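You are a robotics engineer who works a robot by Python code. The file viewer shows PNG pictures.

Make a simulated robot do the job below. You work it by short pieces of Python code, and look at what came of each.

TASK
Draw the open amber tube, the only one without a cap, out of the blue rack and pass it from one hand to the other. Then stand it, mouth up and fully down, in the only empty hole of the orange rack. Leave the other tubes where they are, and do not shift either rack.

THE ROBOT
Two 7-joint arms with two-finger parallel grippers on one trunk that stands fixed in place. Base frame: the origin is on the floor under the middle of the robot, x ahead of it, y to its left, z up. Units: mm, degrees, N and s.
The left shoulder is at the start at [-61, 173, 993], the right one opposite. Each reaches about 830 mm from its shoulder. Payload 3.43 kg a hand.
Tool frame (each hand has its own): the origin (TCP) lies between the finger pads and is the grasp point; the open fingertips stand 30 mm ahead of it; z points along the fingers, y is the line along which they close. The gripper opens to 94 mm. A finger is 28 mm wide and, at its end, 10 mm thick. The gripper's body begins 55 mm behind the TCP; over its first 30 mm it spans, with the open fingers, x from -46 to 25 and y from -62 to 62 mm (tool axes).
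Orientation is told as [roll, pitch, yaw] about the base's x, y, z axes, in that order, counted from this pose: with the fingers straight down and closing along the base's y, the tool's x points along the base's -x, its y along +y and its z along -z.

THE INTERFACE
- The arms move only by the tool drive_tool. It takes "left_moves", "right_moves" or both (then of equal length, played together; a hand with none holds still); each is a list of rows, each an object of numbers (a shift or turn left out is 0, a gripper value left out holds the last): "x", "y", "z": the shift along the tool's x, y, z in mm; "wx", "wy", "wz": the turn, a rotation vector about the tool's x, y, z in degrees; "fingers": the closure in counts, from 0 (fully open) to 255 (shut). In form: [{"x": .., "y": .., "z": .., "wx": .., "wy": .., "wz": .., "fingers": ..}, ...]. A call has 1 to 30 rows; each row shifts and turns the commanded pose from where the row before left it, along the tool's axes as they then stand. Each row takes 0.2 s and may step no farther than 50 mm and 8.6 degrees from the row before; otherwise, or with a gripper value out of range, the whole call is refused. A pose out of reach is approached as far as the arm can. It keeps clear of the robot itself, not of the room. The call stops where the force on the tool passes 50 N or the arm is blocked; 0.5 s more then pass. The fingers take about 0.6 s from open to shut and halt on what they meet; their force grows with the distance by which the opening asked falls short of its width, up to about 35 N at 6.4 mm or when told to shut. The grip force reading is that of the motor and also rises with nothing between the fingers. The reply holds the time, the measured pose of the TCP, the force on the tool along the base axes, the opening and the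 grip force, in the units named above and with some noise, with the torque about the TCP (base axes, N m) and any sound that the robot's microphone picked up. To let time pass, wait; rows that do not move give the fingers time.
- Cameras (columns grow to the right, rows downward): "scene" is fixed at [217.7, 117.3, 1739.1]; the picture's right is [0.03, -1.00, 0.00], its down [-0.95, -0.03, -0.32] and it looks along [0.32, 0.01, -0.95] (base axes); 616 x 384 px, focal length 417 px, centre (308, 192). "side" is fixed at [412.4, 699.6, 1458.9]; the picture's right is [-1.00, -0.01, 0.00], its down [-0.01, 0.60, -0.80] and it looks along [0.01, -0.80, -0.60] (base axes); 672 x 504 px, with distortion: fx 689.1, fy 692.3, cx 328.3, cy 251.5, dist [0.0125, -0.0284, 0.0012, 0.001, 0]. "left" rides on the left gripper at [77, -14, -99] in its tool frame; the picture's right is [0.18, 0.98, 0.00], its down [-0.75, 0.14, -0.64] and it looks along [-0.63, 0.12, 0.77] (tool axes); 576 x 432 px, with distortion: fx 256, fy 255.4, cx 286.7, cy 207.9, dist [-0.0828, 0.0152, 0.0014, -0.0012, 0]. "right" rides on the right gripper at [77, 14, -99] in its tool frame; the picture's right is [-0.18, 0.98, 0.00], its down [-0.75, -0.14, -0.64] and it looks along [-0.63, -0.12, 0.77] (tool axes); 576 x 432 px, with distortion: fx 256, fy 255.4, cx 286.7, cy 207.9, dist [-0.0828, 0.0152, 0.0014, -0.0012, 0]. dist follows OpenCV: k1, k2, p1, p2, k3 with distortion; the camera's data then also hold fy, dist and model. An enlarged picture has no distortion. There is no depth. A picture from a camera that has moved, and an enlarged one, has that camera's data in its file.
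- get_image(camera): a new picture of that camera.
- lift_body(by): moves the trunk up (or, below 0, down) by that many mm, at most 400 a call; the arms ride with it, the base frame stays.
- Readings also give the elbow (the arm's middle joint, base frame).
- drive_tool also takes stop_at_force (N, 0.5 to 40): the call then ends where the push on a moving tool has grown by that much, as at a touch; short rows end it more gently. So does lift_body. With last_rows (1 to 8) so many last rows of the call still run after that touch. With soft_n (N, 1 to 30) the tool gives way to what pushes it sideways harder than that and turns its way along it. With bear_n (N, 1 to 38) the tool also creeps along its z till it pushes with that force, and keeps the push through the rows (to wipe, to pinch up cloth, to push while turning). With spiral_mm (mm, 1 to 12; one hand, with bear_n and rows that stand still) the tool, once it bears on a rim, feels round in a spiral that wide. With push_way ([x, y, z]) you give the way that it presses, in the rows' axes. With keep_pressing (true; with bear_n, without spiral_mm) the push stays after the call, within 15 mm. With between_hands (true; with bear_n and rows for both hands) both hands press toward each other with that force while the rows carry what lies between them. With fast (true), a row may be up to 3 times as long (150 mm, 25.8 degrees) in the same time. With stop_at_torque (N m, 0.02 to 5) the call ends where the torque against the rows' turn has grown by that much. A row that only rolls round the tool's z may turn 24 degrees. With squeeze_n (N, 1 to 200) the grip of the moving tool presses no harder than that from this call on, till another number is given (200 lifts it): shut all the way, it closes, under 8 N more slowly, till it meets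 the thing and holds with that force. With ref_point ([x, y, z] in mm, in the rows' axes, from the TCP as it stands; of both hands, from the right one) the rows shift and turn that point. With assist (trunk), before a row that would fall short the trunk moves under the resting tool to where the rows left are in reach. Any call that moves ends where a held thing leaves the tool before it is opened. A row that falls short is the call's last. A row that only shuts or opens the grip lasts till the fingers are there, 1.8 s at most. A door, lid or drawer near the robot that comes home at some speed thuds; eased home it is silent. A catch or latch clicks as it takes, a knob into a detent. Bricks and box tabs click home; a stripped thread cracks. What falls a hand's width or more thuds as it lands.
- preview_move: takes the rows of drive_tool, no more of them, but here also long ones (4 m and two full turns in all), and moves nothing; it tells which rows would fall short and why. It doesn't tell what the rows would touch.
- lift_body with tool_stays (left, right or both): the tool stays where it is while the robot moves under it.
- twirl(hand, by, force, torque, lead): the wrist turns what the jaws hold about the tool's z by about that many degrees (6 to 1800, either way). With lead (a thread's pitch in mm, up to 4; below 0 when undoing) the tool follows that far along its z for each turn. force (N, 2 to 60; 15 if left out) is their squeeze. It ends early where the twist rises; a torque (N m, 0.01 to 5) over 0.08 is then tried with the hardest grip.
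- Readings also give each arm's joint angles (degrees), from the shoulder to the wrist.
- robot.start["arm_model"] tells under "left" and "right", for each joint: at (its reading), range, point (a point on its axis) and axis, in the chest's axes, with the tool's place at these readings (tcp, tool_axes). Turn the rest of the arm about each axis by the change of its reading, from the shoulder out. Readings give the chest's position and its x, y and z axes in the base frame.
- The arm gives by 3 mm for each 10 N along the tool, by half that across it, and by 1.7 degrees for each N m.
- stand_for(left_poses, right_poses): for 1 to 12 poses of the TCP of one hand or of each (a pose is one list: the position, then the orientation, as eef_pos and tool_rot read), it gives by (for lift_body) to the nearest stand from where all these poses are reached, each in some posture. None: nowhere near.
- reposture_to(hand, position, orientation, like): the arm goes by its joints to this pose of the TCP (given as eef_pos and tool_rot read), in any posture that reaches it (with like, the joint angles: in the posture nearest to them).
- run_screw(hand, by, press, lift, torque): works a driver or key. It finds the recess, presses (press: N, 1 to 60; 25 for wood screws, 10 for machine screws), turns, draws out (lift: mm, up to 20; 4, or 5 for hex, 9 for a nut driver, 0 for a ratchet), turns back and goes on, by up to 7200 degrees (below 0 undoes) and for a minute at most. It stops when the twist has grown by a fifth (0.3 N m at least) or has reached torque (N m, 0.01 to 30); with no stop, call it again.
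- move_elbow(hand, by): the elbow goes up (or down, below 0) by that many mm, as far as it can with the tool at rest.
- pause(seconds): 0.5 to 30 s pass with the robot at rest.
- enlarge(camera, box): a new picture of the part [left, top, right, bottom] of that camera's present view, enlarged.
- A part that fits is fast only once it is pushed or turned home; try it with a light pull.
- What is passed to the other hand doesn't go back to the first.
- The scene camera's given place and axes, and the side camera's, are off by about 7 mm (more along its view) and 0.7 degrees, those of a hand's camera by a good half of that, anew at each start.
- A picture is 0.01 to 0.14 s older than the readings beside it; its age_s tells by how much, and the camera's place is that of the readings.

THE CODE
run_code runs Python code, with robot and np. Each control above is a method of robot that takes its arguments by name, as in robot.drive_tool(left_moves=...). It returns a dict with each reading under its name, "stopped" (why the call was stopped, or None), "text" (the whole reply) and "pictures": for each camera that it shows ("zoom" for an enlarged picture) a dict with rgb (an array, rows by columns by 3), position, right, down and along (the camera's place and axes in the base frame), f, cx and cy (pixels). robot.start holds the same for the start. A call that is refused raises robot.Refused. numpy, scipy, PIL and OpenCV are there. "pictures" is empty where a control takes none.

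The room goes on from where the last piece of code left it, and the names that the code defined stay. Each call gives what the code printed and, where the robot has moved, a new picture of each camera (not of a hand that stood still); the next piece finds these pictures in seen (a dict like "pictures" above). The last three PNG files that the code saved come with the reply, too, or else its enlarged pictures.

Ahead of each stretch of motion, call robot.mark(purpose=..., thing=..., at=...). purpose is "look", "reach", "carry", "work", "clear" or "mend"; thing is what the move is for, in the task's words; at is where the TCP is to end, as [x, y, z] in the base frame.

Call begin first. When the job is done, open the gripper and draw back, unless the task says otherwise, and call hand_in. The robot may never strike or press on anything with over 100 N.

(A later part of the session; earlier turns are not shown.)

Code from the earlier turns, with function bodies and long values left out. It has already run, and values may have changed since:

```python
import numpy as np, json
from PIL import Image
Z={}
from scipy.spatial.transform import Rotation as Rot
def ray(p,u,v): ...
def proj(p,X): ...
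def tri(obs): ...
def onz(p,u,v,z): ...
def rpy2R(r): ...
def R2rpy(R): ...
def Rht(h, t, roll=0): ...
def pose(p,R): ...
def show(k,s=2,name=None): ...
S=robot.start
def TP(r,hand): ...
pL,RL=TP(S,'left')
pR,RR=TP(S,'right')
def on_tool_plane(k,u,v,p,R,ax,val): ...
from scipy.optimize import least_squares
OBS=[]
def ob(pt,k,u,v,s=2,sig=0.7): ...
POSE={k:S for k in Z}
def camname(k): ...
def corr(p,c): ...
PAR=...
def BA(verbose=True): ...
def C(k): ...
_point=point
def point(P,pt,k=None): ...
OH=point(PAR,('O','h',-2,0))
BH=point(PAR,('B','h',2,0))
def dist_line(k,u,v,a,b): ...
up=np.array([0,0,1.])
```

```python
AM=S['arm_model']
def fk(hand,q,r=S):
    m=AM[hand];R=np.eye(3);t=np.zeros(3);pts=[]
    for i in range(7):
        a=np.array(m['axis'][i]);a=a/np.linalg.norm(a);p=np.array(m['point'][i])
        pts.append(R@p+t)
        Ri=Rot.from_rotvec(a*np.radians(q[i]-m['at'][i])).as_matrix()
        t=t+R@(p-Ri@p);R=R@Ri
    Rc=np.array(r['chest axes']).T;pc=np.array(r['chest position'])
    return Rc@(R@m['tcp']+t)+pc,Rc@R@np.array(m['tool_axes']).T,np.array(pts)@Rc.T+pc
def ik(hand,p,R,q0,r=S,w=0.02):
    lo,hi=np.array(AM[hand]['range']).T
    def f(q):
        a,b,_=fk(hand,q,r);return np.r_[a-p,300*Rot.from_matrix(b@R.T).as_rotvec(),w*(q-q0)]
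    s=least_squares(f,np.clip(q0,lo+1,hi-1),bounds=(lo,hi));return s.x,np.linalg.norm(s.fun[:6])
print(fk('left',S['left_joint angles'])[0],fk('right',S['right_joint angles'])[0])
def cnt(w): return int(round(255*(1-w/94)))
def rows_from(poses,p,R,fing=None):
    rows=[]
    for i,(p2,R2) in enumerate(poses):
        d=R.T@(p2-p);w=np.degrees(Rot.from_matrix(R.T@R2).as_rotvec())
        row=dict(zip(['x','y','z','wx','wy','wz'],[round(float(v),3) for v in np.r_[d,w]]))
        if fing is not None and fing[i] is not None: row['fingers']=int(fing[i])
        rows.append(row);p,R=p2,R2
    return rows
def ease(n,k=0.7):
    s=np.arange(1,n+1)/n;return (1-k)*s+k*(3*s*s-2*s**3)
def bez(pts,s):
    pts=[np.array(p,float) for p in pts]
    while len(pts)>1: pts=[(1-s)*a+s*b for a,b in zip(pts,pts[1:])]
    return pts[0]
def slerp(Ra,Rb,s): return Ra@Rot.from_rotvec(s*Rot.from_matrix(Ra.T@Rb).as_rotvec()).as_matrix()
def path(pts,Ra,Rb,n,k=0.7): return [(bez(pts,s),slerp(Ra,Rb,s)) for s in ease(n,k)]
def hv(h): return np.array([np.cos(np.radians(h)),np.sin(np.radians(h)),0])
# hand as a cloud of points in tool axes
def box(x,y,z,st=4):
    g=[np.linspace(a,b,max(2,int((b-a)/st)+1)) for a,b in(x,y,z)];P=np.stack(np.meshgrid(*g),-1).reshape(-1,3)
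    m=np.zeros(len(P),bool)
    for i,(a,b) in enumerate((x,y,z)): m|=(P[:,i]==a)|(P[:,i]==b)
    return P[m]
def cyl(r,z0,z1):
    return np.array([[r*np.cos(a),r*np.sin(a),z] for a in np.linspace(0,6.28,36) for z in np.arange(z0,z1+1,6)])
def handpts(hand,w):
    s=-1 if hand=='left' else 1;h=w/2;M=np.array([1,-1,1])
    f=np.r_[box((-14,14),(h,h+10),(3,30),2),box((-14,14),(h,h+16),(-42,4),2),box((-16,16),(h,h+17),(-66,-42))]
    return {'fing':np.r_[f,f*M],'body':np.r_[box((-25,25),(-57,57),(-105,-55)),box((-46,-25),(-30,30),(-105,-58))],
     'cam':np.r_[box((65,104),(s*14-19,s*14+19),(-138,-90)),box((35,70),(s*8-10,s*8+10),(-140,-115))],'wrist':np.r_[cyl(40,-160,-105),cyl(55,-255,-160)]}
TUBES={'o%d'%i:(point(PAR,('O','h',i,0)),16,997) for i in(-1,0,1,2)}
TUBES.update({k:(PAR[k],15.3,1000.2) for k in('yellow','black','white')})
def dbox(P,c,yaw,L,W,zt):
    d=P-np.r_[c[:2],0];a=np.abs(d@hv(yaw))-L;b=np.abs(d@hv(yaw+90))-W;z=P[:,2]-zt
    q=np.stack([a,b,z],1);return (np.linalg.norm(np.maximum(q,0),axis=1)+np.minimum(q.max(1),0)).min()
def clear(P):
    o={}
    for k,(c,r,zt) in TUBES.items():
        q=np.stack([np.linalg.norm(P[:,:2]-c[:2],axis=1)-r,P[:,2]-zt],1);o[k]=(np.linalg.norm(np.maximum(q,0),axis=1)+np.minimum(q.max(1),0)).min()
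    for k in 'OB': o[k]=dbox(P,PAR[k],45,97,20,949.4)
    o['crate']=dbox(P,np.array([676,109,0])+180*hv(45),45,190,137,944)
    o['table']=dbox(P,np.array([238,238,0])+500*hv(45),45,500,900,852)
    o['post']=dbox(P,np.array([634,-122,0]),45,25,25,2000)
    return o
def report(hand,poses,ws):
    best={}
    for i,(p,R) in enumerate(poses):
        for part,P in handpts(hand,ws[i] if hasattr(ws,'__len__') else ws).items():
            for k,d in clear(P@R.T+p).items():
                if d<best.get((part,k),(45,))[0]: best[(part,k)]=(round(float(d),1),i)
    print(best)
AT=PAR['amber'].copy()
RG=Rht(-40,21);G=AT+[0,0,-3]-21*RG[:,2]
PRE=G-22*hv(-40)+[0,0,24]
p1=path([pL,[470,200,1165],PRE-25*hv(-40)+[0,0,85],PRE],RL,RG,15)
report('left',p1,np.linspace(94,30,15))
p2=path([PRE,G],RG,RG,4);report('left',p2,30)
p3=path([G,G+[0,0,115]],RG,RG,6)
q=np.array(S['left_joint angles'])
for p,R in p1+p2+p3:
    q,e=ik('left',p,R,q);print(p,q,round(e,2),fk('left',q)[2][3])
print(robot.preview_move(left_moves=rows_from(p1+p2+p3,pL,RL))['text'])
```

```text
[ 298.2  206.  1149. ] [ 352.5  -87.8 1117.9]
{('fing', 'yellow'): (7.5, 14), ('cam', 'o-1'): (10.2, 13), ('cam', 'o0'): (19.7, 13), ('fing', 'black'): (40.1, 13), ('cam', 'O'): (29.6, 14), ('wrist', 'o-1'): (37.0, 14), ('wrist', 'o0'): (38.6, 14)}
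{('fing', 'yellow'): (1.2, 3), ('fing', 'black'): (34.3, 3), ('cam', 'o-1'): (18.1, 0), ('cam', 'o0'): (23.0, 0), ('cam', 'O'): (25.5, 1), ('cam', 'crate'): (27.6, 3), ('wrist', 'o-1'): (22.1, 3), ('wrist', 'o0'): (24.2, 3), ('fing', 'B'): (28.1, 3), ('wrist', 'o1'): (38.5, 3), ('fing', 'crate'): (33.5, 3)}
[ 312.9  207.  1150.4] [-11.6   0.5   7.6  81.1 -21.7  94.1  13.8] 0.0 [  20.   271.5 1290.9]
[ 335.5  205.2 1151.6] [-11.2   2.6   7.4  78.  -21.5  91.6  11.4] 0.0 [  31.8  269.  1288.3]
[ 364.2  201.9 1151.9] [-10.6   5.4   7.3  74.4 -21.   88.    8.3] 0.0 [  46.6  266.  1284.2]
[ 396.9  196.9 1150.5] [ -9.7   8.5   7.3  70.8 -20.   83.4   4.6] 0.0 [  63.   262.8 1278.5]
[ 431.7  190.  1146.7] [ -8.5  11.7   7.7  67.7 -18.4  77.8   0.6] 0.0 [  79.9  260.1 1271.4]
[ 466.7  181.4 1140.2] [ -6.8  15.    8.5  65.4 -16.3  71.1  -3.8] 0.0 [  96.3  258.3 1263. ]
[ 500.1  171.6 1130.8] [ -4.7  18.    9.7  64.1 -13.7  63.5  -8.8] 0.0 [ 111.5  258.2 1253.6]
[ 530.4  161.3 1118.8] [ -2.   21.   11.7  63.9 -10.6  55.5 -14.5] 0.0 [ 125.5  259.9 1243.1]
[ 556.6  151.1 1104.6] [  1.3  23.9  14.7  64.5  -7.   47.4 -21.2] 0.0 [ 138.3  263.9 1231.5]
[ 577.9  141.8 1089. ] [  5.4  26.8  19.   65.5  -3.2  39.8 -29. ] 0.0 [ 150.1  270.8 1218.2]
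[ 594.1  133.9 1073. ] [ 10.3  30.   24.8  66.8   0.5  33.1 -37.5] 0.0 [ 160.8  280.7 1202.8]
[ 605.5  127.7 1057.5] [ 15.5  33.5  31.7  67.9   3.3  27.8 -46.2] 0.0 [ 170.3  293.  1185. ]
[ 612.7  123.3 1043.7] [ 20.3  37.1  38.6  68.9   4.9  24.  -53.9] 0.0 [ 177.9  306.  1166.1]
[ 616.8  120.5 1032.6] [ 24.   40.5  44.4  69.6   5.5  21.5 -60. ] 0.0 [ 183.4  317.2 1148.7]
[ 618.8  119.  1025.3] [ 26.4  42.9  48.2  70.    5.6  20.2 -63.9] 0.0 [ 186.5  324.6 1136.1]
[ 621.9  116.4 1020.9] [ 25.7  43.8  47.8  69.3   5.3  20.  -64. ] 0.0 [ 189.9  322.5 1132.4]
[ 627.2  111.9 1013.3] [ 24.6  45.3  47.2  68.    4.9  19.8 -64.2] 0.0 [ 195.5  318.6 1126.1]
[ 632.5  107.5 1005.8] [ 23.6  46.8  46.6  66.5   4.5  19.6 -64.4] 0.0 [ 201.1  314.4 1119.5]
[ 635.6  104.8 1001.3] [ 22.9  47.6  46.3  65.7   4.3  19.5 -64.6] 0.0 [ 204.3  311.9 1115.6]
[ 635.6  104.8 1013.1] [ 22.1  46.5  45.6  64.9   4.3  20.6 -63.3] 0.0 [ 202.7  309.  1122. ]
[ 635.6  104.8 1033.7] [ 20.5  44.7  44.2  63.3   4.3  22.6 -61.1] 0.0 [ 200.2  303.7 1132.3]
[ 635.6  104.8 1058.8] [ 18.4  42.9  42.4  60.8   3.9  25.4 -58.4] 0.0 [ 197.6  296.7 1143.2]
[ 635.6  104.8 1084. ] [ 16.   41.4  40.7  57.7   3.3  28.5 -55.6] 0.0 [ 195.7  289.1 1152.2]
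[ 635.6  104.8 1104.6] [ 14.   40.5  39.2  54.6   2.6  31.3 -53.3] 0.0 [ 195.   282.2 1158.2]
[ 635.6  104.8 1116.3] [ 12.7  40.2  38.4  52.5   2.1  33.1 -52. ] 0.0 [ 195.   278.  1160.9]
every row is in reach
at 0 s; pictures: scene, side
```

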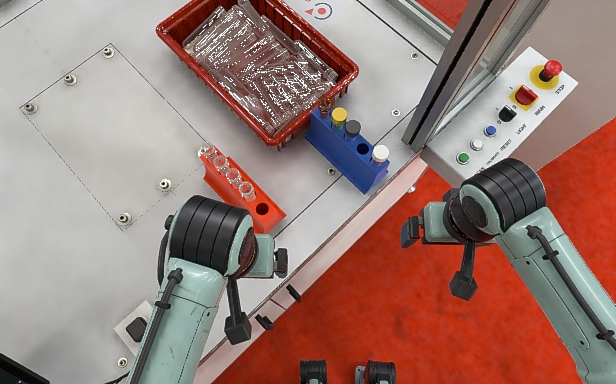

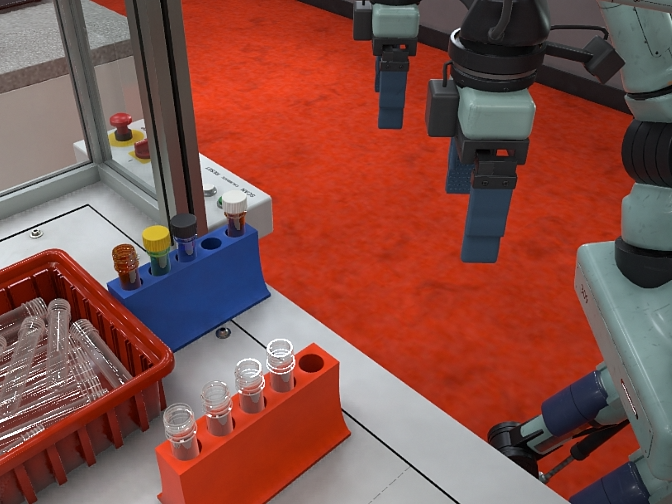

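```python
PRE=G-12*hv(-40)+[0,0,28]
p1=path([pL,[490,195,1165],PRE-6*hv(-40)+[0,0,90],PRE],RL,RG,15)
report('left',p1,np.linspace(94,30,15))
HT=np.array([430,140,1122.])   # tube mouth at the handover
RLH=Rht(-50,21);LH=HT+[0,0,-3]-21*RLH[:,2]
for h,t in [(55,6),(55,10),(45,6),(65,6)]:
    RRH=Rht(h,t);RH=HT+[0,0,-38]-20*RRH[:,2];RPRE=RH-45*RRH[:,2]
    pr=path([pR,[350,0,1105],RPRE],RR,RRH,16)
    ins=OH+[0,0,125]-20*RRH[:,2]
    pr2=path([RPRE,RH],RRH,RRH,2)+path([RH,ins],RRH,RRH,3)+path([ins,ins-[0,0,108]],RRH,RRH,4)
    print(h,t);report('right',pr+pr2,30)
    q=np.array(S['right_joint angles'])
    for i,(p,R) in enumerate(pr+pr2):
        q,e=ik('right',p,R,q)
        if (h,t)==(55,6) or i in(15,24): print(p,q,round(e,2),fk('right',q)[2][3])
    print(robot.preview_move(right_moves=rows_from(pr+pr2,pR,RR))['text'])
```

```text
{('fing', 'yellow'): (5.9, 14), ('cam', 'o-1'): (21.8, 13), ('fing', 'black'): (39.5, 13), ('cam', 'o0'): (27.8, 14), ('cam', 'O'): (37.3, 14), ('cam', 'crate'): (41.1, 14), ('wrist', 'o-1'): (43.8, 14)}
55 6
{('fing', 'o-1'): (11.1, 24), ('fing', 'O'): (2.0, 24), ('cam', 'table'): (22.4, 24)}
[ 352.5  -81.6 1117.3] [-26.6  14.6   6.4  76.6 -23.2  89.9  29.8] 0.0 [  84.4 -226.5 1278. ]
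[ 352.5  -74.5 1116.2] [-26.7  12.8   6.9  79.9 -23.3  85.3  29.1] 0.0 [  75.7 -231.4 1281.4]
[ 352.6  -65.4 1114.8] [-26.8  10.5   7.5  84.  -23.4  79.3  28.2] 0.0 [  64.9 -237.6 1285. ]
[ 353.2  -54.4 1113.2] [-26.8   8.    8.1  88.7 -23.5  71.9  26.9] 0.0 [  52.9 -244.4 1288.4]
[ 354.3  -42.  1111.3] [-26.7   5.5   8.6  93.8 -23.5  63.5  25.1] 0.0 [  40.7 -251.2 1291.2]
[ 355.9  -28.5 1109.2] [-26.5   3.2   8.8  99.1 -23.4  54.   22.8] 0.0 [  29.5 -257.5 1293.1]
[ 358.3  -14.3 1107. ] [-26.3   1.3   8.8 104.3 -23.1  43.7  19.9] 0.0 [  20.4 -262.5 1294.3]
[ 361.4    0.2 1104.7] [-25.9   0.1   8.4 109.1 -22.2  32.8  15.9] 0.0 [  14.7 -265.8 1294.8]
[ 365.1   14.8 1102.4] [-25.5  -0.2   7.9 113.4 -19.5  21.8   9.7] 0.0 [  13.5 -267.1 1294.7]
[ 369.3   29.  1100.1] [-24.3   0.5   7.8 116.8  -9.3  11.   -4.3] 0.02 [  17.  -266.2 1294.1]
[ 373.9   42.5 1098. ] [ 31.3   4.4  64.3 119.3  -1.1   2.  -18.6] 0.13 [  34.2 -278.  1285.2]
[ 378.6   55.  1096. ] [ 34.7  10.5  69.4 120.8  -6.   -5.4 -21.1] 0.0 [  58.6 -294.6 1269.4]
[ 383.2   66.  1094.2] [ 34.   16.4  69.9 121.4 -10.4 -11.2 -24.2] 0.0 [  82.6 -307.1 1251.6]
[ 387.3   75.3 1092.7] [ 33.1  21.7  69.9 121.4 -14.6 -15.2 -26.9] 0.0 [ 104.  -316.1 1233.3]
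[ 390.7   82.4 1091.5] [ 32.4  26.   70.  120.9 -18.3 -17.7 -29. ] 0.0 [ 120.6 -322.  1217.2]
[ 392.9   87.  1090.8] [ 32.   28.9  70.  120.4 -20.8 -19.1 -30.3] 0.0 [ 131.4 -325.4 1205.6]
[ 405.8  105.4 1088.4] [ 24.7  30.7  64.4 116.7 -18.6 -19.1 -32.6] 0.0 [ 147.1 -309.3 1201.6]
[ 418.6  123.7 1086.1] [ 18.4  32.9  59.6 112.8 -16.6 -19.  -34.7] 0.0 [ 161.6 -292.9 1196.5]
[ 420.4  143.9 1083.4] [ 12.5  33.9  55.4 110.9 -13.7 -20.2 -36.7] 0.0 [ 170.1 -275.4 1196.4]
[ 423.1  175.3 1079.2] [  4.3  36.3  49.8 107.5  -9.5 -21.8 -39.8] 0.0 [ 182.1 -248.  1194.1]
[ 424.9  195.5 1076.5] [ -0.5  38.1  46.8 105.   -7.1 -22.5 -41.6] 0.0 [ 188.9 -230.1 1191.5]
[ 424.9  195.5 1056.5] [  0.5  40.4  46.7 106.1  -9.1 -24.8 -41.9] 0.0 [ 197.3 -230.6 1180.3]
[ 424.9  195.5 1022.5] [  1.9  44.6  46.2 107.4 -12.5 -28.4 -42.5] 0.0 [ 211.2 -230.6 1159.4]
[424.9 195.5 988.4] [  3.1  49.   45.4 108.1 -16.  -31.5 -43.2] 0.0 [ 224.  -229.8 1136.5]
[424.9 195.5 968.5] [  3.7  51.7  44.8 108.2 -18.2 -33.1 -43.6] 0.0 [ 230.9 -229.1 1122.2]
every row is in reach
55 10
{('fing', 'o-1'): (10.3, 24), ('fing', 'O'): (1.4, 24), ('cam', 'table'): (31.1, 24)}
[ 393.3   87.6 1095.3] [ 32.6  28.   72.7 118.5  -7.6 -13.1 -41.6] 0.0 [ 127.1 -324.7 1209.9]
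[425.  195.7 969.8] [  4.3  50.9  47.2 107.7  -8.9 -28.6 -51.5] 0.0 [ 228.5 -231.8 1126.4]
every row is in reach
45 6
{('fing', 'o-1'): (14.3, 24), ('fing', 'O'): (2.0, 24), ('cam', 'table'): (22.4, 24)}
[ 384.3   94.3 1090.8] [  30.5   34.5   77.6  125.5 -164.    34.3  113.4] 0.0 [ 150.3 -326.1 1186.2]
[422.2 197.7 968.5] [  15.5  118.   107.4  111.1 -164.    57.2   27. ] 3.68 [ 201.  -167.5  802.8]
every row is in reach
65 6
{('fing', 'o-1'): (8.1, 24), ('fing', 'o0'): (43.5, 24), ('fing', 'O'): (2.0, 24), ('cam', 'table'): (22.4, 24)}
[ 402.7   81.4 1090.8] [  -7.4   16.7   14.3  112.8  103.1   37.7 -144.9] 0.0 [ 103.8 -253.6 1260.7]
[427.9 193.8 968.5] [ -18.5   42.7    9.6  102.7  126.    40.2 -172. ] 0.0 [ 200.1 -169.4 1184.7]
every row is in reach
at 0 s; pictures: scene, side
```

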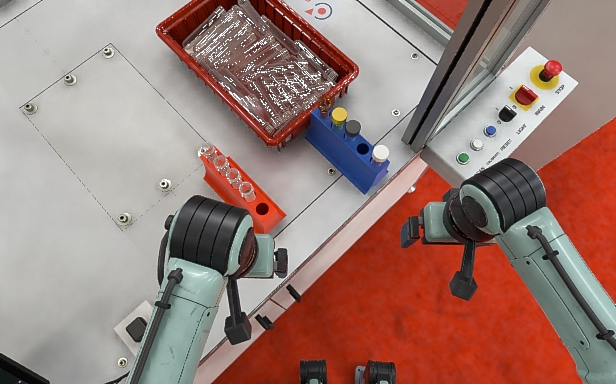

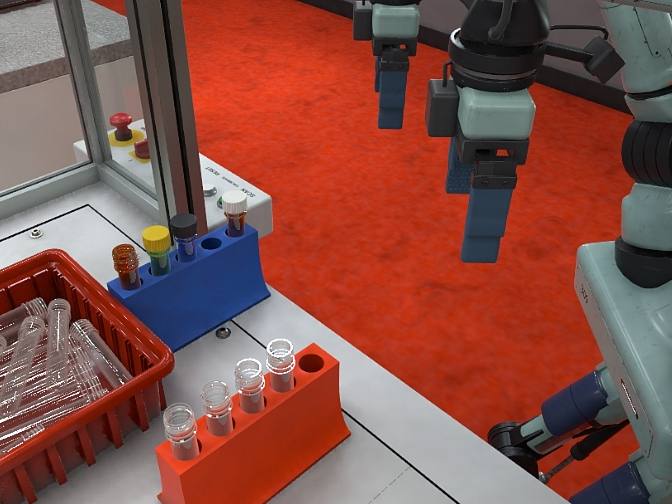

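```python
PRE=G-12*hv(-40)+[0,0,32]
p1=path([pL,[490,195,1165],PRE-6*hv(-40)+[0,0,90],PRE],RL,RG,15)
fing=[cnt(w) for w in np.r_[np.linspace(88,30,10),[30]*5]]
rows=rows_from(p1,pL,RL,fing)
print(max(np.linalg.norm([r['x'],r['y'],r['z']]) for r in rows),max(np.linalg.norm([r['wx'],r['wy'],r['wz']]) for r in rows))
robot.mark(purpose='reach',thing='open amber tube',at=[float(v) for v in G])
r=robot.drive_tool(left_moves=rows);print(r['text']);print(PRE,R2rpy(RG))
CMD={'left':(PRE,RG),'right':(pR,RR)}
def zoom(name,box,rr):
    z=robot.enlarge(camera=camname(name),box=[int(b) for b in box]);Z[name]=z['pictures']['zoom'];POSE[name]=rr;return z
```

```text
38.930479588620535 7.056256302034387
t: 3.5
left_eef_pos: [627.5, 113.5, 1032.9]
left_tool_rot: [0.2, -68.6, -40.3]
left_wrist_force: [0.4, 0.7, 0.0]
left_torque: [-0.02, 0.01, -0.02]
left_width: 29.9
left_grasp_force: 0.1
left_joint angles: [22.3, 43.0, 44.4, 66.2, 6.1, 21.8, -62.5]
left_elbow: [198.0, 311.6, 1139.3]
right_eef_pos: [352.6, -86.2, 1118.0]
right_tool_rot: [0.0, 0.0, 0.1]
right_wrist_force: [0.2, -1.6, 1.1]
right_torque: [0.0, 0.01, -0.01]
right_width: 93.9
right_grasp_force: 0.1
right_joint angles: [-26.4, 15.7, 5.9, 74.6, -23.2, 92.8, 30.0]
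right_elbow: [90.8, -222.9, 1277.0]
left joints allow a turn about the tool's z of: [150.0, -270.0]
trunk travel left (down, up): [-271.0, 65.0]
chest position: [-91.3, -1.0, 997.6]
chest axes: [[0.9886, 0.0, -0.1503], [0.0, 1.0, 0.0], [0.1503, 0.0, 0.9886]]
[ 626.4  112.6 1033.3] [  0. -69. -40.]
at 4 s; pictures: scene, left, side
```

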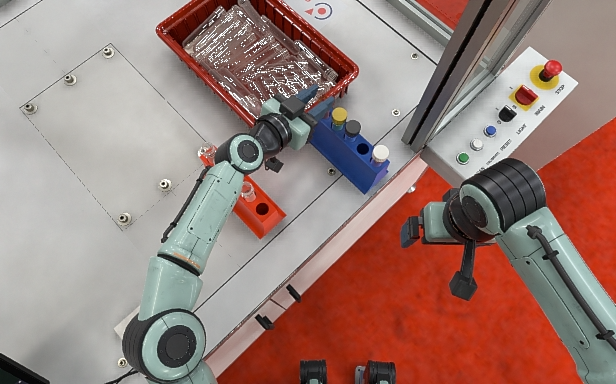

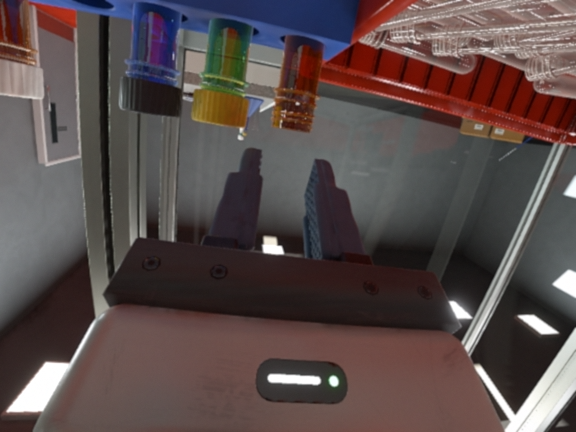

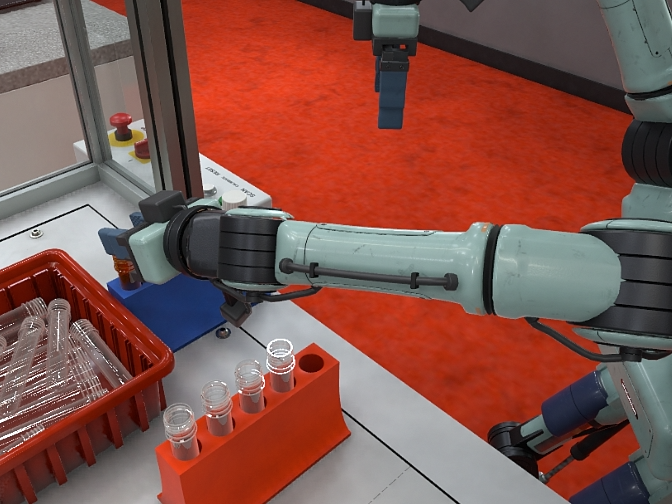

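```python
r1=r
z=zoom('left_p',[170,10,400,200],r1);print(z['text'])
zoom('scene_p',[272,72,375,136],r1);zoom('side_p',[80,205,192,289],r1)
p,R=TP(r1,'left')
def camtool(k,hand):
    p,R=TP(POSE[k],hand);q=Z[k]
    return R.T@(q['position']-p),R.T@np.array([q['right'],q['down'],q['along']]).T
with np.printoptions(precision=4):
    print(camtool('left_p','left'));print(camtool('left_o','left'))
from PIL import ImageDraw
def circ(c,r,ax=(0,0,1),n=48):
    ax=np.array(ax,float);ax/=np.linalg.norm(ax);a=np.cross(ax,[1,0,0]);a/=np.linalg.norm(a);b=np.cross(ax,a)
    return np.array([c+r*(np.cos(t)*a+np.sin(t)*b) for t in np.linspace(0,2*np.pi,n)])
def fingerlines(rr,hand,pR_=None):
    p,R=pR_ or TP(rr,hand);h=rr[hand+'_width']/2+0.9;L=[]
    for s in(1,-1):
        L.append(np.array([[13.6,s*h,-40],[13.6,s*h,30],[-13.6,s*h,30],[-13.6,s*h,-40]])@R.T+p)
    return L
def overlay(k,lines,s=2,col=(0,255,0)):
    im=Image.fromarray(Z[k]['rgb']);im=im.resize((im.width*s,im.height*s),Image.LANCZOS);d=ImageDraw.Draw(im)
    for L in lines: d.line([tuple(x) for x in proj(C(k),L)*s-0.5],fill=col,width=1)
    im.save(k+'.png')
L=fingerlines(r1,'left')+[circ(PAR['amber'],12),circ(PAR['amber']-[0,0,21],13.8),circ(PAR['yellow'],15),circ(BH,12.9)]
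for k in['left_p','scene_p','side_p']: overlay(k,L)
```

```text
2.12 times; it has an f, cx and cy of its own
(array([ 75.9425, -14.6287, -98.1853]), array([[ 0.1846, -0.7518, -0.633 ],
       [ 0.9828,  0.1382,  0.1224],
       [-0.0045, -0.6447,  0.7645]]))
(array([  77.1,  -14.9, -100.2]), array([[ 0.1848, -0.7534, -0.6312],
       [ 0.9828,  0.1419,  0.1184],
       [ 0.0003, -0.6421,  0.7666]]))
at 4 s; pictures: left_p.png, scene_p.png, side_p.png
```

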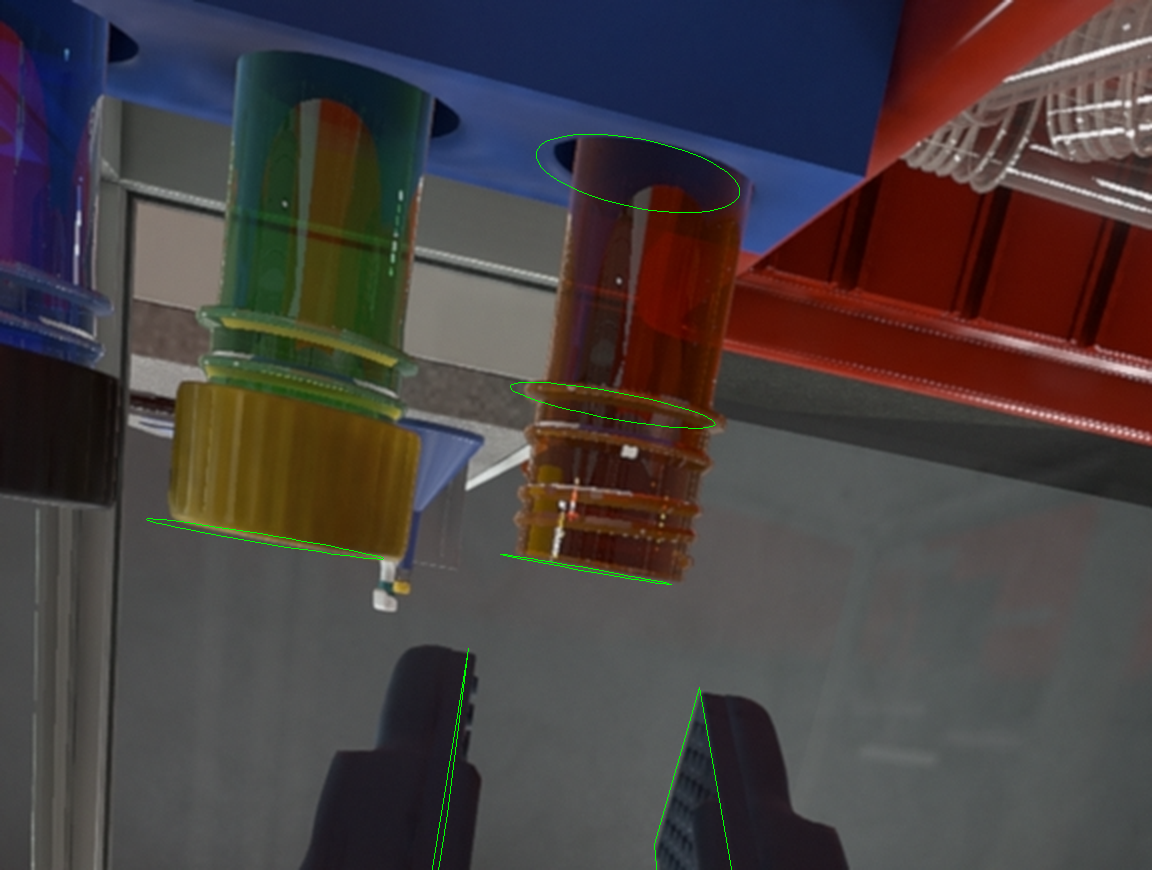

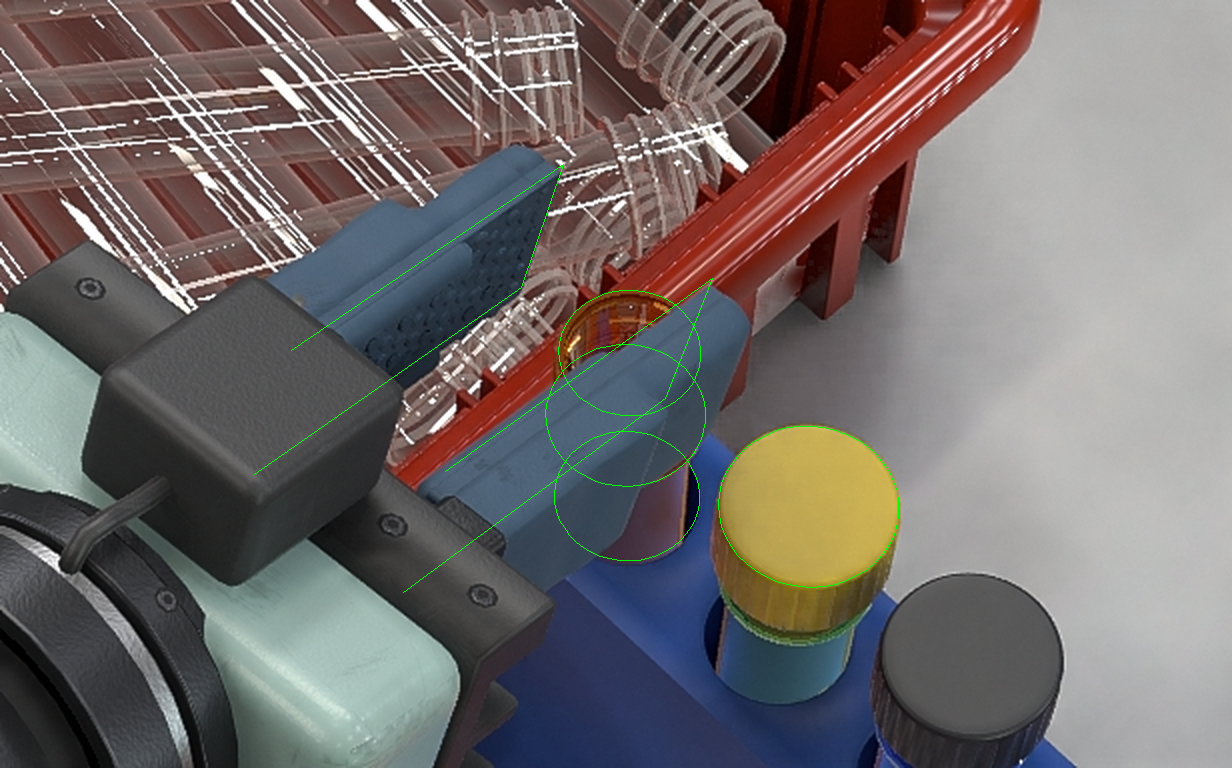

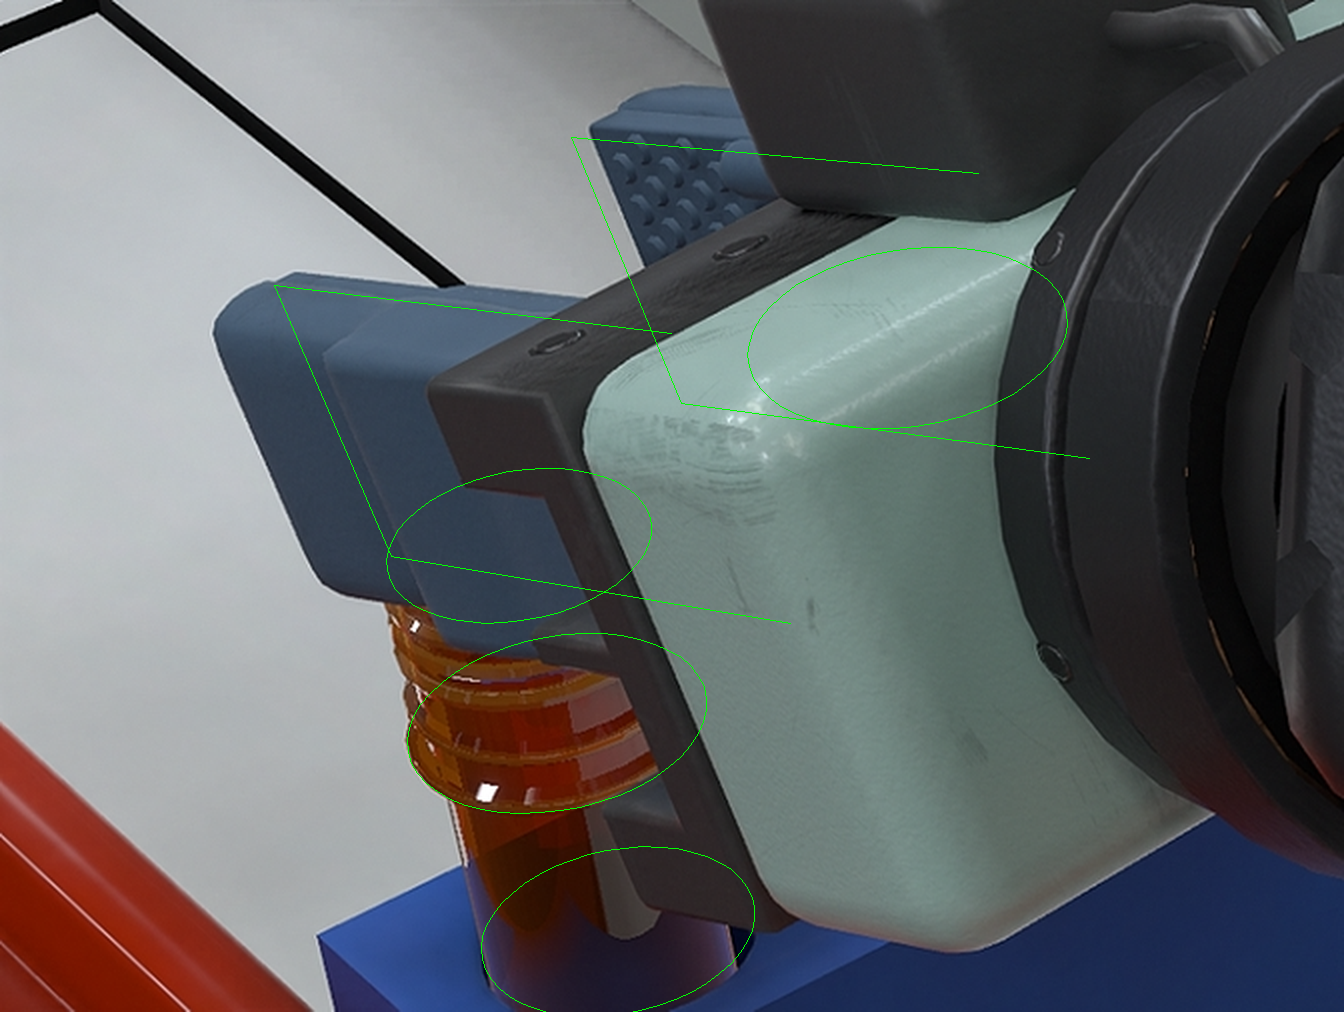

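```python
MOUNT={'left':(np.array([77,-14,-99.]),camtool('left_o','left')[1]),'right':(np.array([77,14,-99.]),np.diag([1,-1,1.])@camtool('left_o','left')[1]@np.diag([-1,1,1.]))}
def ortho(M): U,_,Vt=np.linalg.svd(M);return U@Vt
MOUNT={k:(a,ortho(b)) for k,(a,b) in MOUNT.items()}
def tcp_from_cam(k):
    q=Z[k];a,M=MOUNT[camname(k)];R=ortho(np.array([q['right'],q['down'],q['along']]).T)@M.T
    return q['position']-R@a,R2rpy(R)
for k in['left_o','right_o','left_p']: print(k,tcp_from_cam(k))
def pkey(r,hand): return 'd_'+hand+'_%.0f_%.0f_%.0f'%tuple(r[hand+'_eef_pos'])
def TT(P,r,hand):
    p,R=TP(r,hand);d=P.get(pkey(r,hand),np.zeros(6))
    return p+d[:3],Rot.from_rotvec(np.radians(d[3:])).as_matrix()@R
def CC(P,k):
    c=camname(k);q=Z[k]
    if c in MOUNT:
        p,R=TT(P,POSE[k],c);a,M=MOUNT[c];q=dict(q);q['position']=p+R@a;q['right'],q['down'],q['along']=(R@M).T
    return corr(q,P[c])
def C(k): return CC(PAR,k)
def point(P,pt,k=None):
    if isinstance(pt,str): return P[pt]
    a,kind,i,j=pt
    if a in('O','B'):
        X=_point(P,pt,k)
        return X-[0,0,P['hd'][0]] if kind=='h' and k is not None else X
    r=POSE[k];p,R=TT(P,r,a);w=r[a+'_width']/2;fa,dy,zt=P['fin']
    if kind=='c': return p+R@[i*fa,j*(w+dy),zt]
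    if kind=='m': return p+R@[0,j*(w+7),zt-0.7]
    if kind=='s':
        sx,y1,y2,sz=P['scr'];return p+R@[i*sx,np.sign(j)*(y1 if abs(j)==1 else y2),sz]
PAR['scr']=np.array([23,22,42,-60.])
def BA(show_keys=None):
    for pt in set(o[0] for o in OBS if isinstance(o[0],str)):
        if pt not in PAR: PAR[pt]=tri([(C(o[1]),o[2],o[3]) for o in OBS if o[0]==pt])[0]
    for pt,k,*_ in OBS:
        for h in('left','right'):
            if camname(k)==h or pt[0]==h: PAR.setdefault(pkey(POSE[k],h),np.zeros(6))
    keys=list(PAR);sz=np.cumsum([0]+[len(PAR[k]) for k in keys])
    un=lambda x:{k:x[sz[i]:sz[i+1]] for i,k in enumerate(keys)}
    pics=set(o[1] for o in OBS)
    def res(x):
        P=un(x);Cs={k:CC(P,k) for k in pics};r=[]
        for pt,k,u,v,s in OBS: r+=list((proj(Cs[k],point(P,pt,k))[0]-[u,v])/s)
        for c,f in [('scene',1),('side',1),('left',.6),('right',.6)]: r+=list(P[c]/(f*np.array([4,4,7,.5,.5,.5])))
        for k in keys:
            if k.startswith('d_'): r+=list(P[k]/[1,1,1,.25,.25,.25])
        r+=list((P['fin']-[13.7,0.5,30])/[.5,.7,.5])+list((P['scr']-[23,22,42,-60])/10)
        r+=[(P['cornerA'][2]-P['dim'][1])/.5,(P['cornerB'][2]-P['dim'][1])/.5]
        return np.array(r)
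    s=least_squares(res,np.concatenate([PAR[k] for k in keys]),loss='soft_l1',f_scale=2,max_nfev=25)
    PAR.update(un(s.x));sd=un(np.sqrt(np.diag(np.linalg.pinv(s.jac.T@s.jac))))
    r=res(s.x)[:2*len(OBS)].reshape(-1,2)
    with np.printoptions(precision=2):
        print('rms',np.sqrt((r**2).mean()))
        for o,e in zip(OBS,r):
            if np.abs(e).max()>2.2: print('  out',o,e)
        for k in keys:
            if k.startswith('d_') or k in('scene','side','left','right','O','B','dim','fin','scr','amber','yellow','hd'): print(k,PAR[k],'+-',sd[k])
ob(('left','c',1,1),'left_p',700,692);ob(('left','c',-1,1),'left_p',654,850,2,1);ob(('left','c',1,-1),'left_p',468,650,2,1.5)
ob('amber','left_p',600,568,2,1);ob('yellow','left_p',287,541,2,1.5);ob(('B','t',1,1),'left_p',865,177,2,1.5);ob(('B','h',2,0),'left_p',655,173,2,3)
ob(('left','c',-1,1),'scene_p',562,169,2,1);ob(('left','c',1,1),'scene_p',522,292,2,1);ob(('left','c',-1,-1),'scene_p',712,284,2,1)
ob(('left','c',-1,-1),'side_p',590,128,2,1);ob(('left','c',-1,1),'side_p',293,273,2,1)
ob(('left','s',-1,2),'scene_p',90,288);ob(('left','s',-1,-1),'scene_p',393,525);ob(('left','s',-1,-2),'scene_p',483,596)
ob(('left','s',-1,2),'side_p',556,342);ob(('left','s',-1,1),'side_p',741,248)
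Z['left_1']=seen['left'];POSE['left_1']=r1
for j,(u,v) in zip((-2,-1,1,2),[(151.5,263),(219,271.5),(371,288),(424.5,292.5)]): ob(('left','s',1,j),'left_1',u,v,1,1.)
BA()
OH=point(PAR,('O','h',-2,0));BH=point(PAR,('B','h',2,0));print(OH,BH)
p,R=TT(PAR,r1,'left');print(p,R2rpy(R),'amber in tool',R.T@(PAR['amber']-p),'yellow',R.T@(PAR['yellow']-p),'hole',R.T@(BH-p))
```

```text
left_o (array([ 298. ,  206.9, 1150.4]), array([0., 0., 0.]))
right_o (array([ 351.1,  -85.9, 1117.1]), array([-0.1,  0. ,  0.1]))
left_p (array([ 628.2,  112.8, 1033.9]), array([  0.5, -68.7, -40.3]))
rms 0.7073867902298938
  out ('tube4', 'left_o', 243.5, 316.5, 1) [-1.17  3.04]
  out (('left', 'm', 0, 1), 'side_g', 294.5, 483.5, 1.5) [-0.01 -2.66]
  out (('left', 'c', 1, -1), 'left_p', 234.0, 325.0, 1.5) [2.46 1.31]
scene [ 4.03 -0.6  -2.4  -0.48 -0.11  0.57] +- [1.42 1.39 1.9  0.09 0.09 0.11]
side [-1.44  1.81 -4.43 -0.03  0.04 -0.47] +- [1.56 1.12 2.01 0.07 0.11 0.08]
left [ 1.11 -0.61 -8.56  0.31 -0.08  0.07] +- [0.26 0.53 0.53 0.16 0.1  0.08]
right [-1.15 -0.77  4.66 -0.04  0.22  0.13] +- [0.6  0.59 0.56 0.19 0.21 0.13]
O [490.38 265.19  44.93] +- [0.79 0.82 0.13]
B [596.69  37.85  44.94] +- [0.84 0.74 0.13]
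dim [948.85 851.34  96.84  19.3   39.06  37.74   4.25] +- [0.86 1.1  0.26 0.08 0.17 0.12 0.45]
fin [13.59  0.89 29.93] +- [0.08 0.11 0.46]
amber [651.28  92.23 996.32] +- [0.92 0.79 0.83]
yellow [621.05  62.31 999.5 ] +- [0.88 0.77 0.83]
hd [1.32] +- [0.17]
scr [ 24.63  21.47  39.17 -64.1 ] +- [0.34 0.14 0.15 0.53]
d_left_298_208_1149 [ 0.54  0.02 -0.29 -0.03  0.01 -0.04] +- [0.76 0.75 0.7  0.11 0.17 0.14]
d_right_353_-86_1118 [ 0.36  0.16 -0.35  0.17 -0.03  0.04] +- [0.76 0.8  0.72 0.19 0.19 0.16]
d_left_628_114_1033 [-1.13 -0.1   0.64  0.05 -0.34  0.08] +- [0.9  0.74 0.72 0.14 0.18 0.14]
[436.9 211.9 948.8] [650.1  91.2 948.8]
[ 626.4  113.4 1033.5] [  0.9 -68.8 -40.9] amber in tool [22.9 -0.4 43.9] yellow [ 21.1 -42.7  39. ] hole [67.2 -2.2 60.9]
at 4 s; pictures: none, as the robot has not moved
```

```python
AT=PAR['amber'].copy()
G=AT+[0,0,-2.5]-21*RG[:,2]-0.2*RG[:,1]
p,R=TT(PAR,r1,'left')
p2=path([p,G],R,RG,6,0.5)
r=robot.drive_tool(left_moves=rows_from(p2,p,R),stop_at_force=5);r2=r;print(r['text']);print(G)
zoom('left_q',[170,60,400,250],r2);zoom('scene_q',[280,80,383,144],r2)
show('left_q');show('scene_q')
```

```text
t: 5.7
left_eef_pos: [636.5, 104.1, 1000.0]
left_tool_rot: [-0.7, -69.0, -39.2]
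left_wrist_force: [-0.8, -0.1, -1.0]
left_torque: [-0.01, 0.0, -0.03]
left_width: 29.9
left_grasp_force: 0.0
left_joint angles: [22.3, 47.7, 45.4, 65.3, 5.5, 19.5, -65.1]
left_elbow: [204.9, 306.8, 1116.9]
right_eef_pos: [352.5, -86.2, 1118.0]
right_tool_rot: [0.0, 0.0, 0.1]
right_wrist_force: [-0.2, -0.2, 0.5]
right_torque: [0.01, 0.0, 0.0]
right_width: 93.9
right_grasp_force: 0.1
right_joint angles: [-26.4, 15.7, 5.9, 74.6, -23.2, 92.8, 30.0]
right_elbow: [90.8, -222.9, 1277.0]
left joints allow a turn about the tool's z of: [150.0, -270.0]
trunk travel left (down, up): [-271.0, 65.0]
chest position: [-91.4, -1.0, 997.6]
chest axes: [[0.9886, 0.0, -0.1503], [0.0, 1.0, 0.0], [0.1503, 0.0, 0.9886]]
[ 636.1  104.7 1001.3]
at 6 s; pictures: scene, left, side, left_q.png, scene_q.png
```

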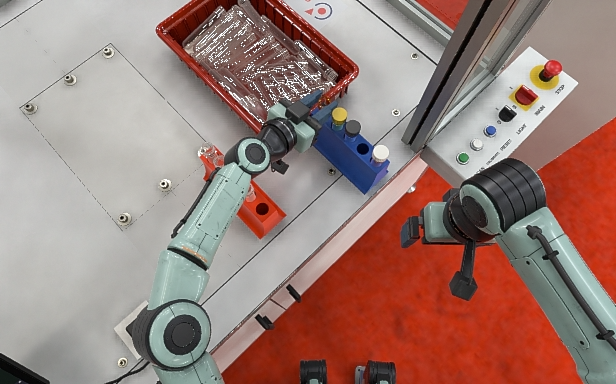

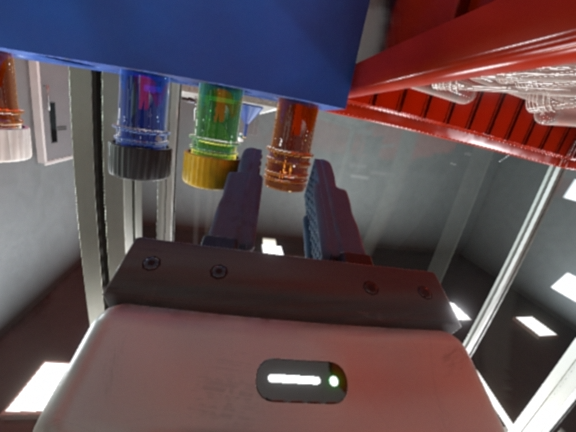

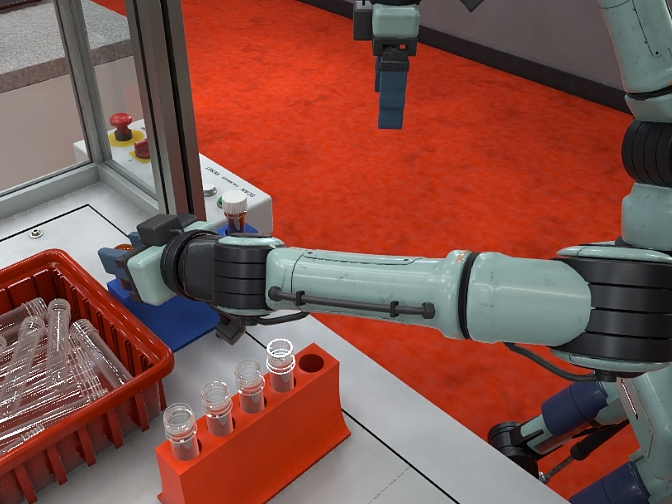

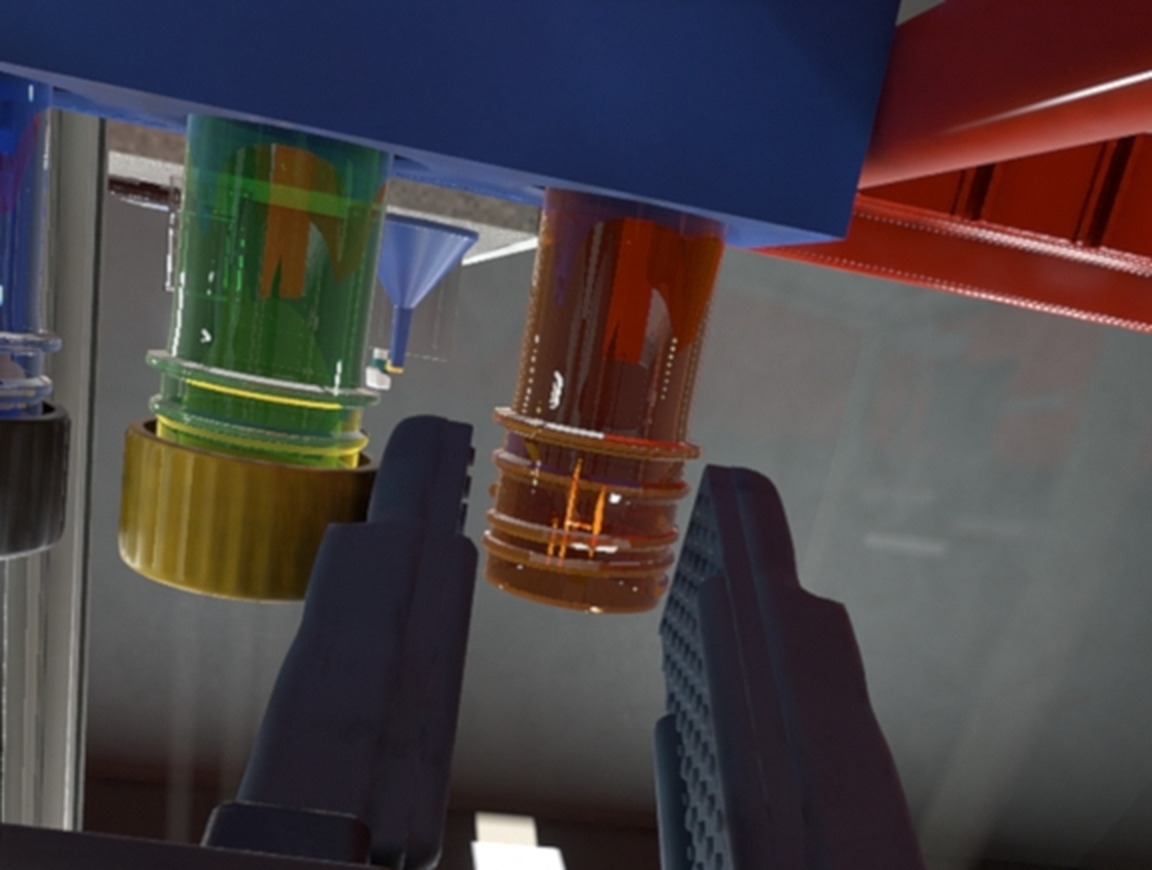

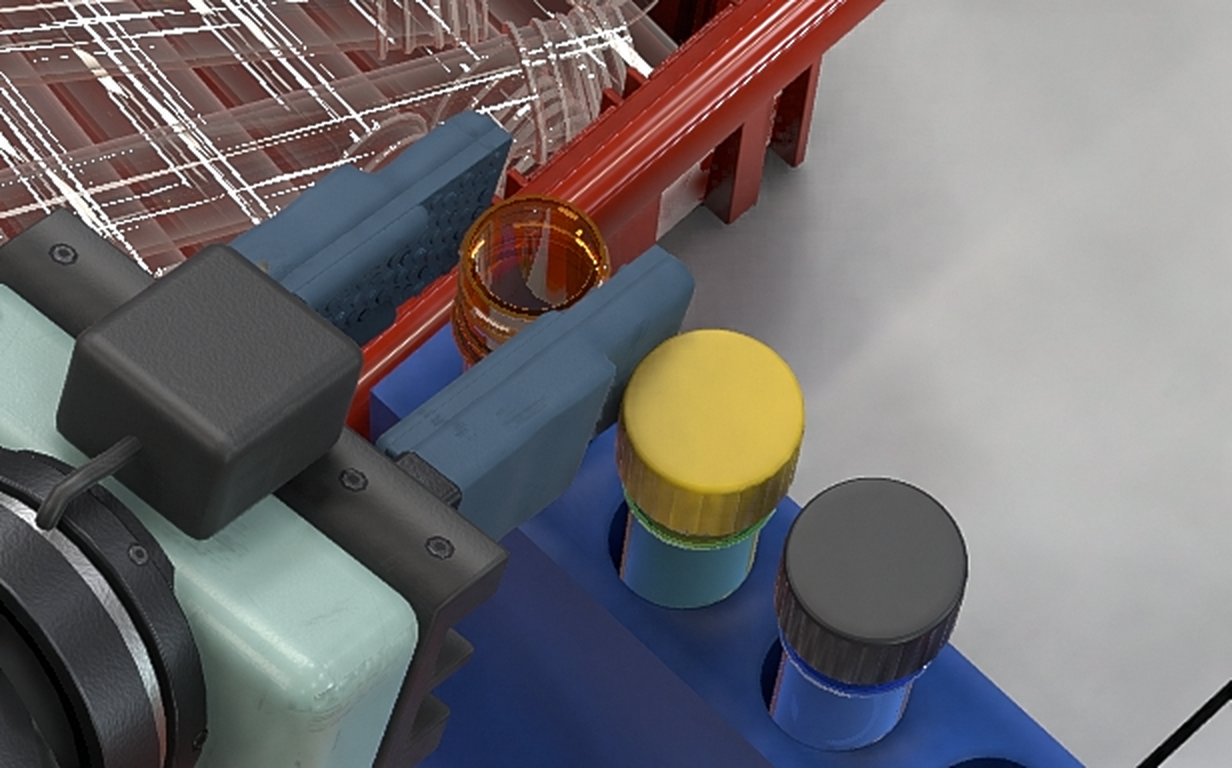

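```python
r=robot.drive_tool(left_moves=[{'fingers':255}],squeeze_n=16);r3=r;print(r['text'])
zoom('left_r',[170,60,400,250],r3);zoom('scene_r',[280,80,383,144],r3)
show('left_r');show('scene_r')
```

```text
t: 6.3
left_eef_pos: [636.5, 104.1, 999.9]
left_tool_rot: [-0.7, -69.0, -39.1]
left_wrist_force: [0.2, 0.2, 0.3]
left_mean force: [0.09, 0.17, -0.06]
left_torque: [-0.03, 0.01, 0.01]
left_width: 25.8
left_grasp_force: 13.6
left_joint angles: [22.3, 47.7, 45.5, 65.3, 5.5, 19.5, -65.1]
left_elbow: [206.4, 312.3, 1115.7]
right_eef_pos: [352.6, -86.2, 1118.0]
right_tool_rot: [0.0, 0.0, 0.1]
right_wrist_force: [0.7, 0.4, 0.2]
right_mean force: [-0.15, -0.18, 0.31]
right_torque: [0.02, 0.0, 0.0]
right_width: 93.9
right_grasp_force: 0.0
right_joint angles: [-26.4, 15.7, 5.9, 74.6, -23.2, 92.8, 30.0]
right_elbow: [90.8, -222.9, 1277.0]
left joints allow a turn about the tool's z of: [150.0, -270.0]
trunk travel left (down, up): [-271.0, 65.0]
chest position: [-91.3, -1.0, 997.6]
chest axes: [[0.9886, 0.0, -0.1503], [0.0, 1.0, 0.0], [0.1503, 0.0, 0.9886]]
at 6 s; pictures: scene, left, side, left_r.png, scene_r.png
```

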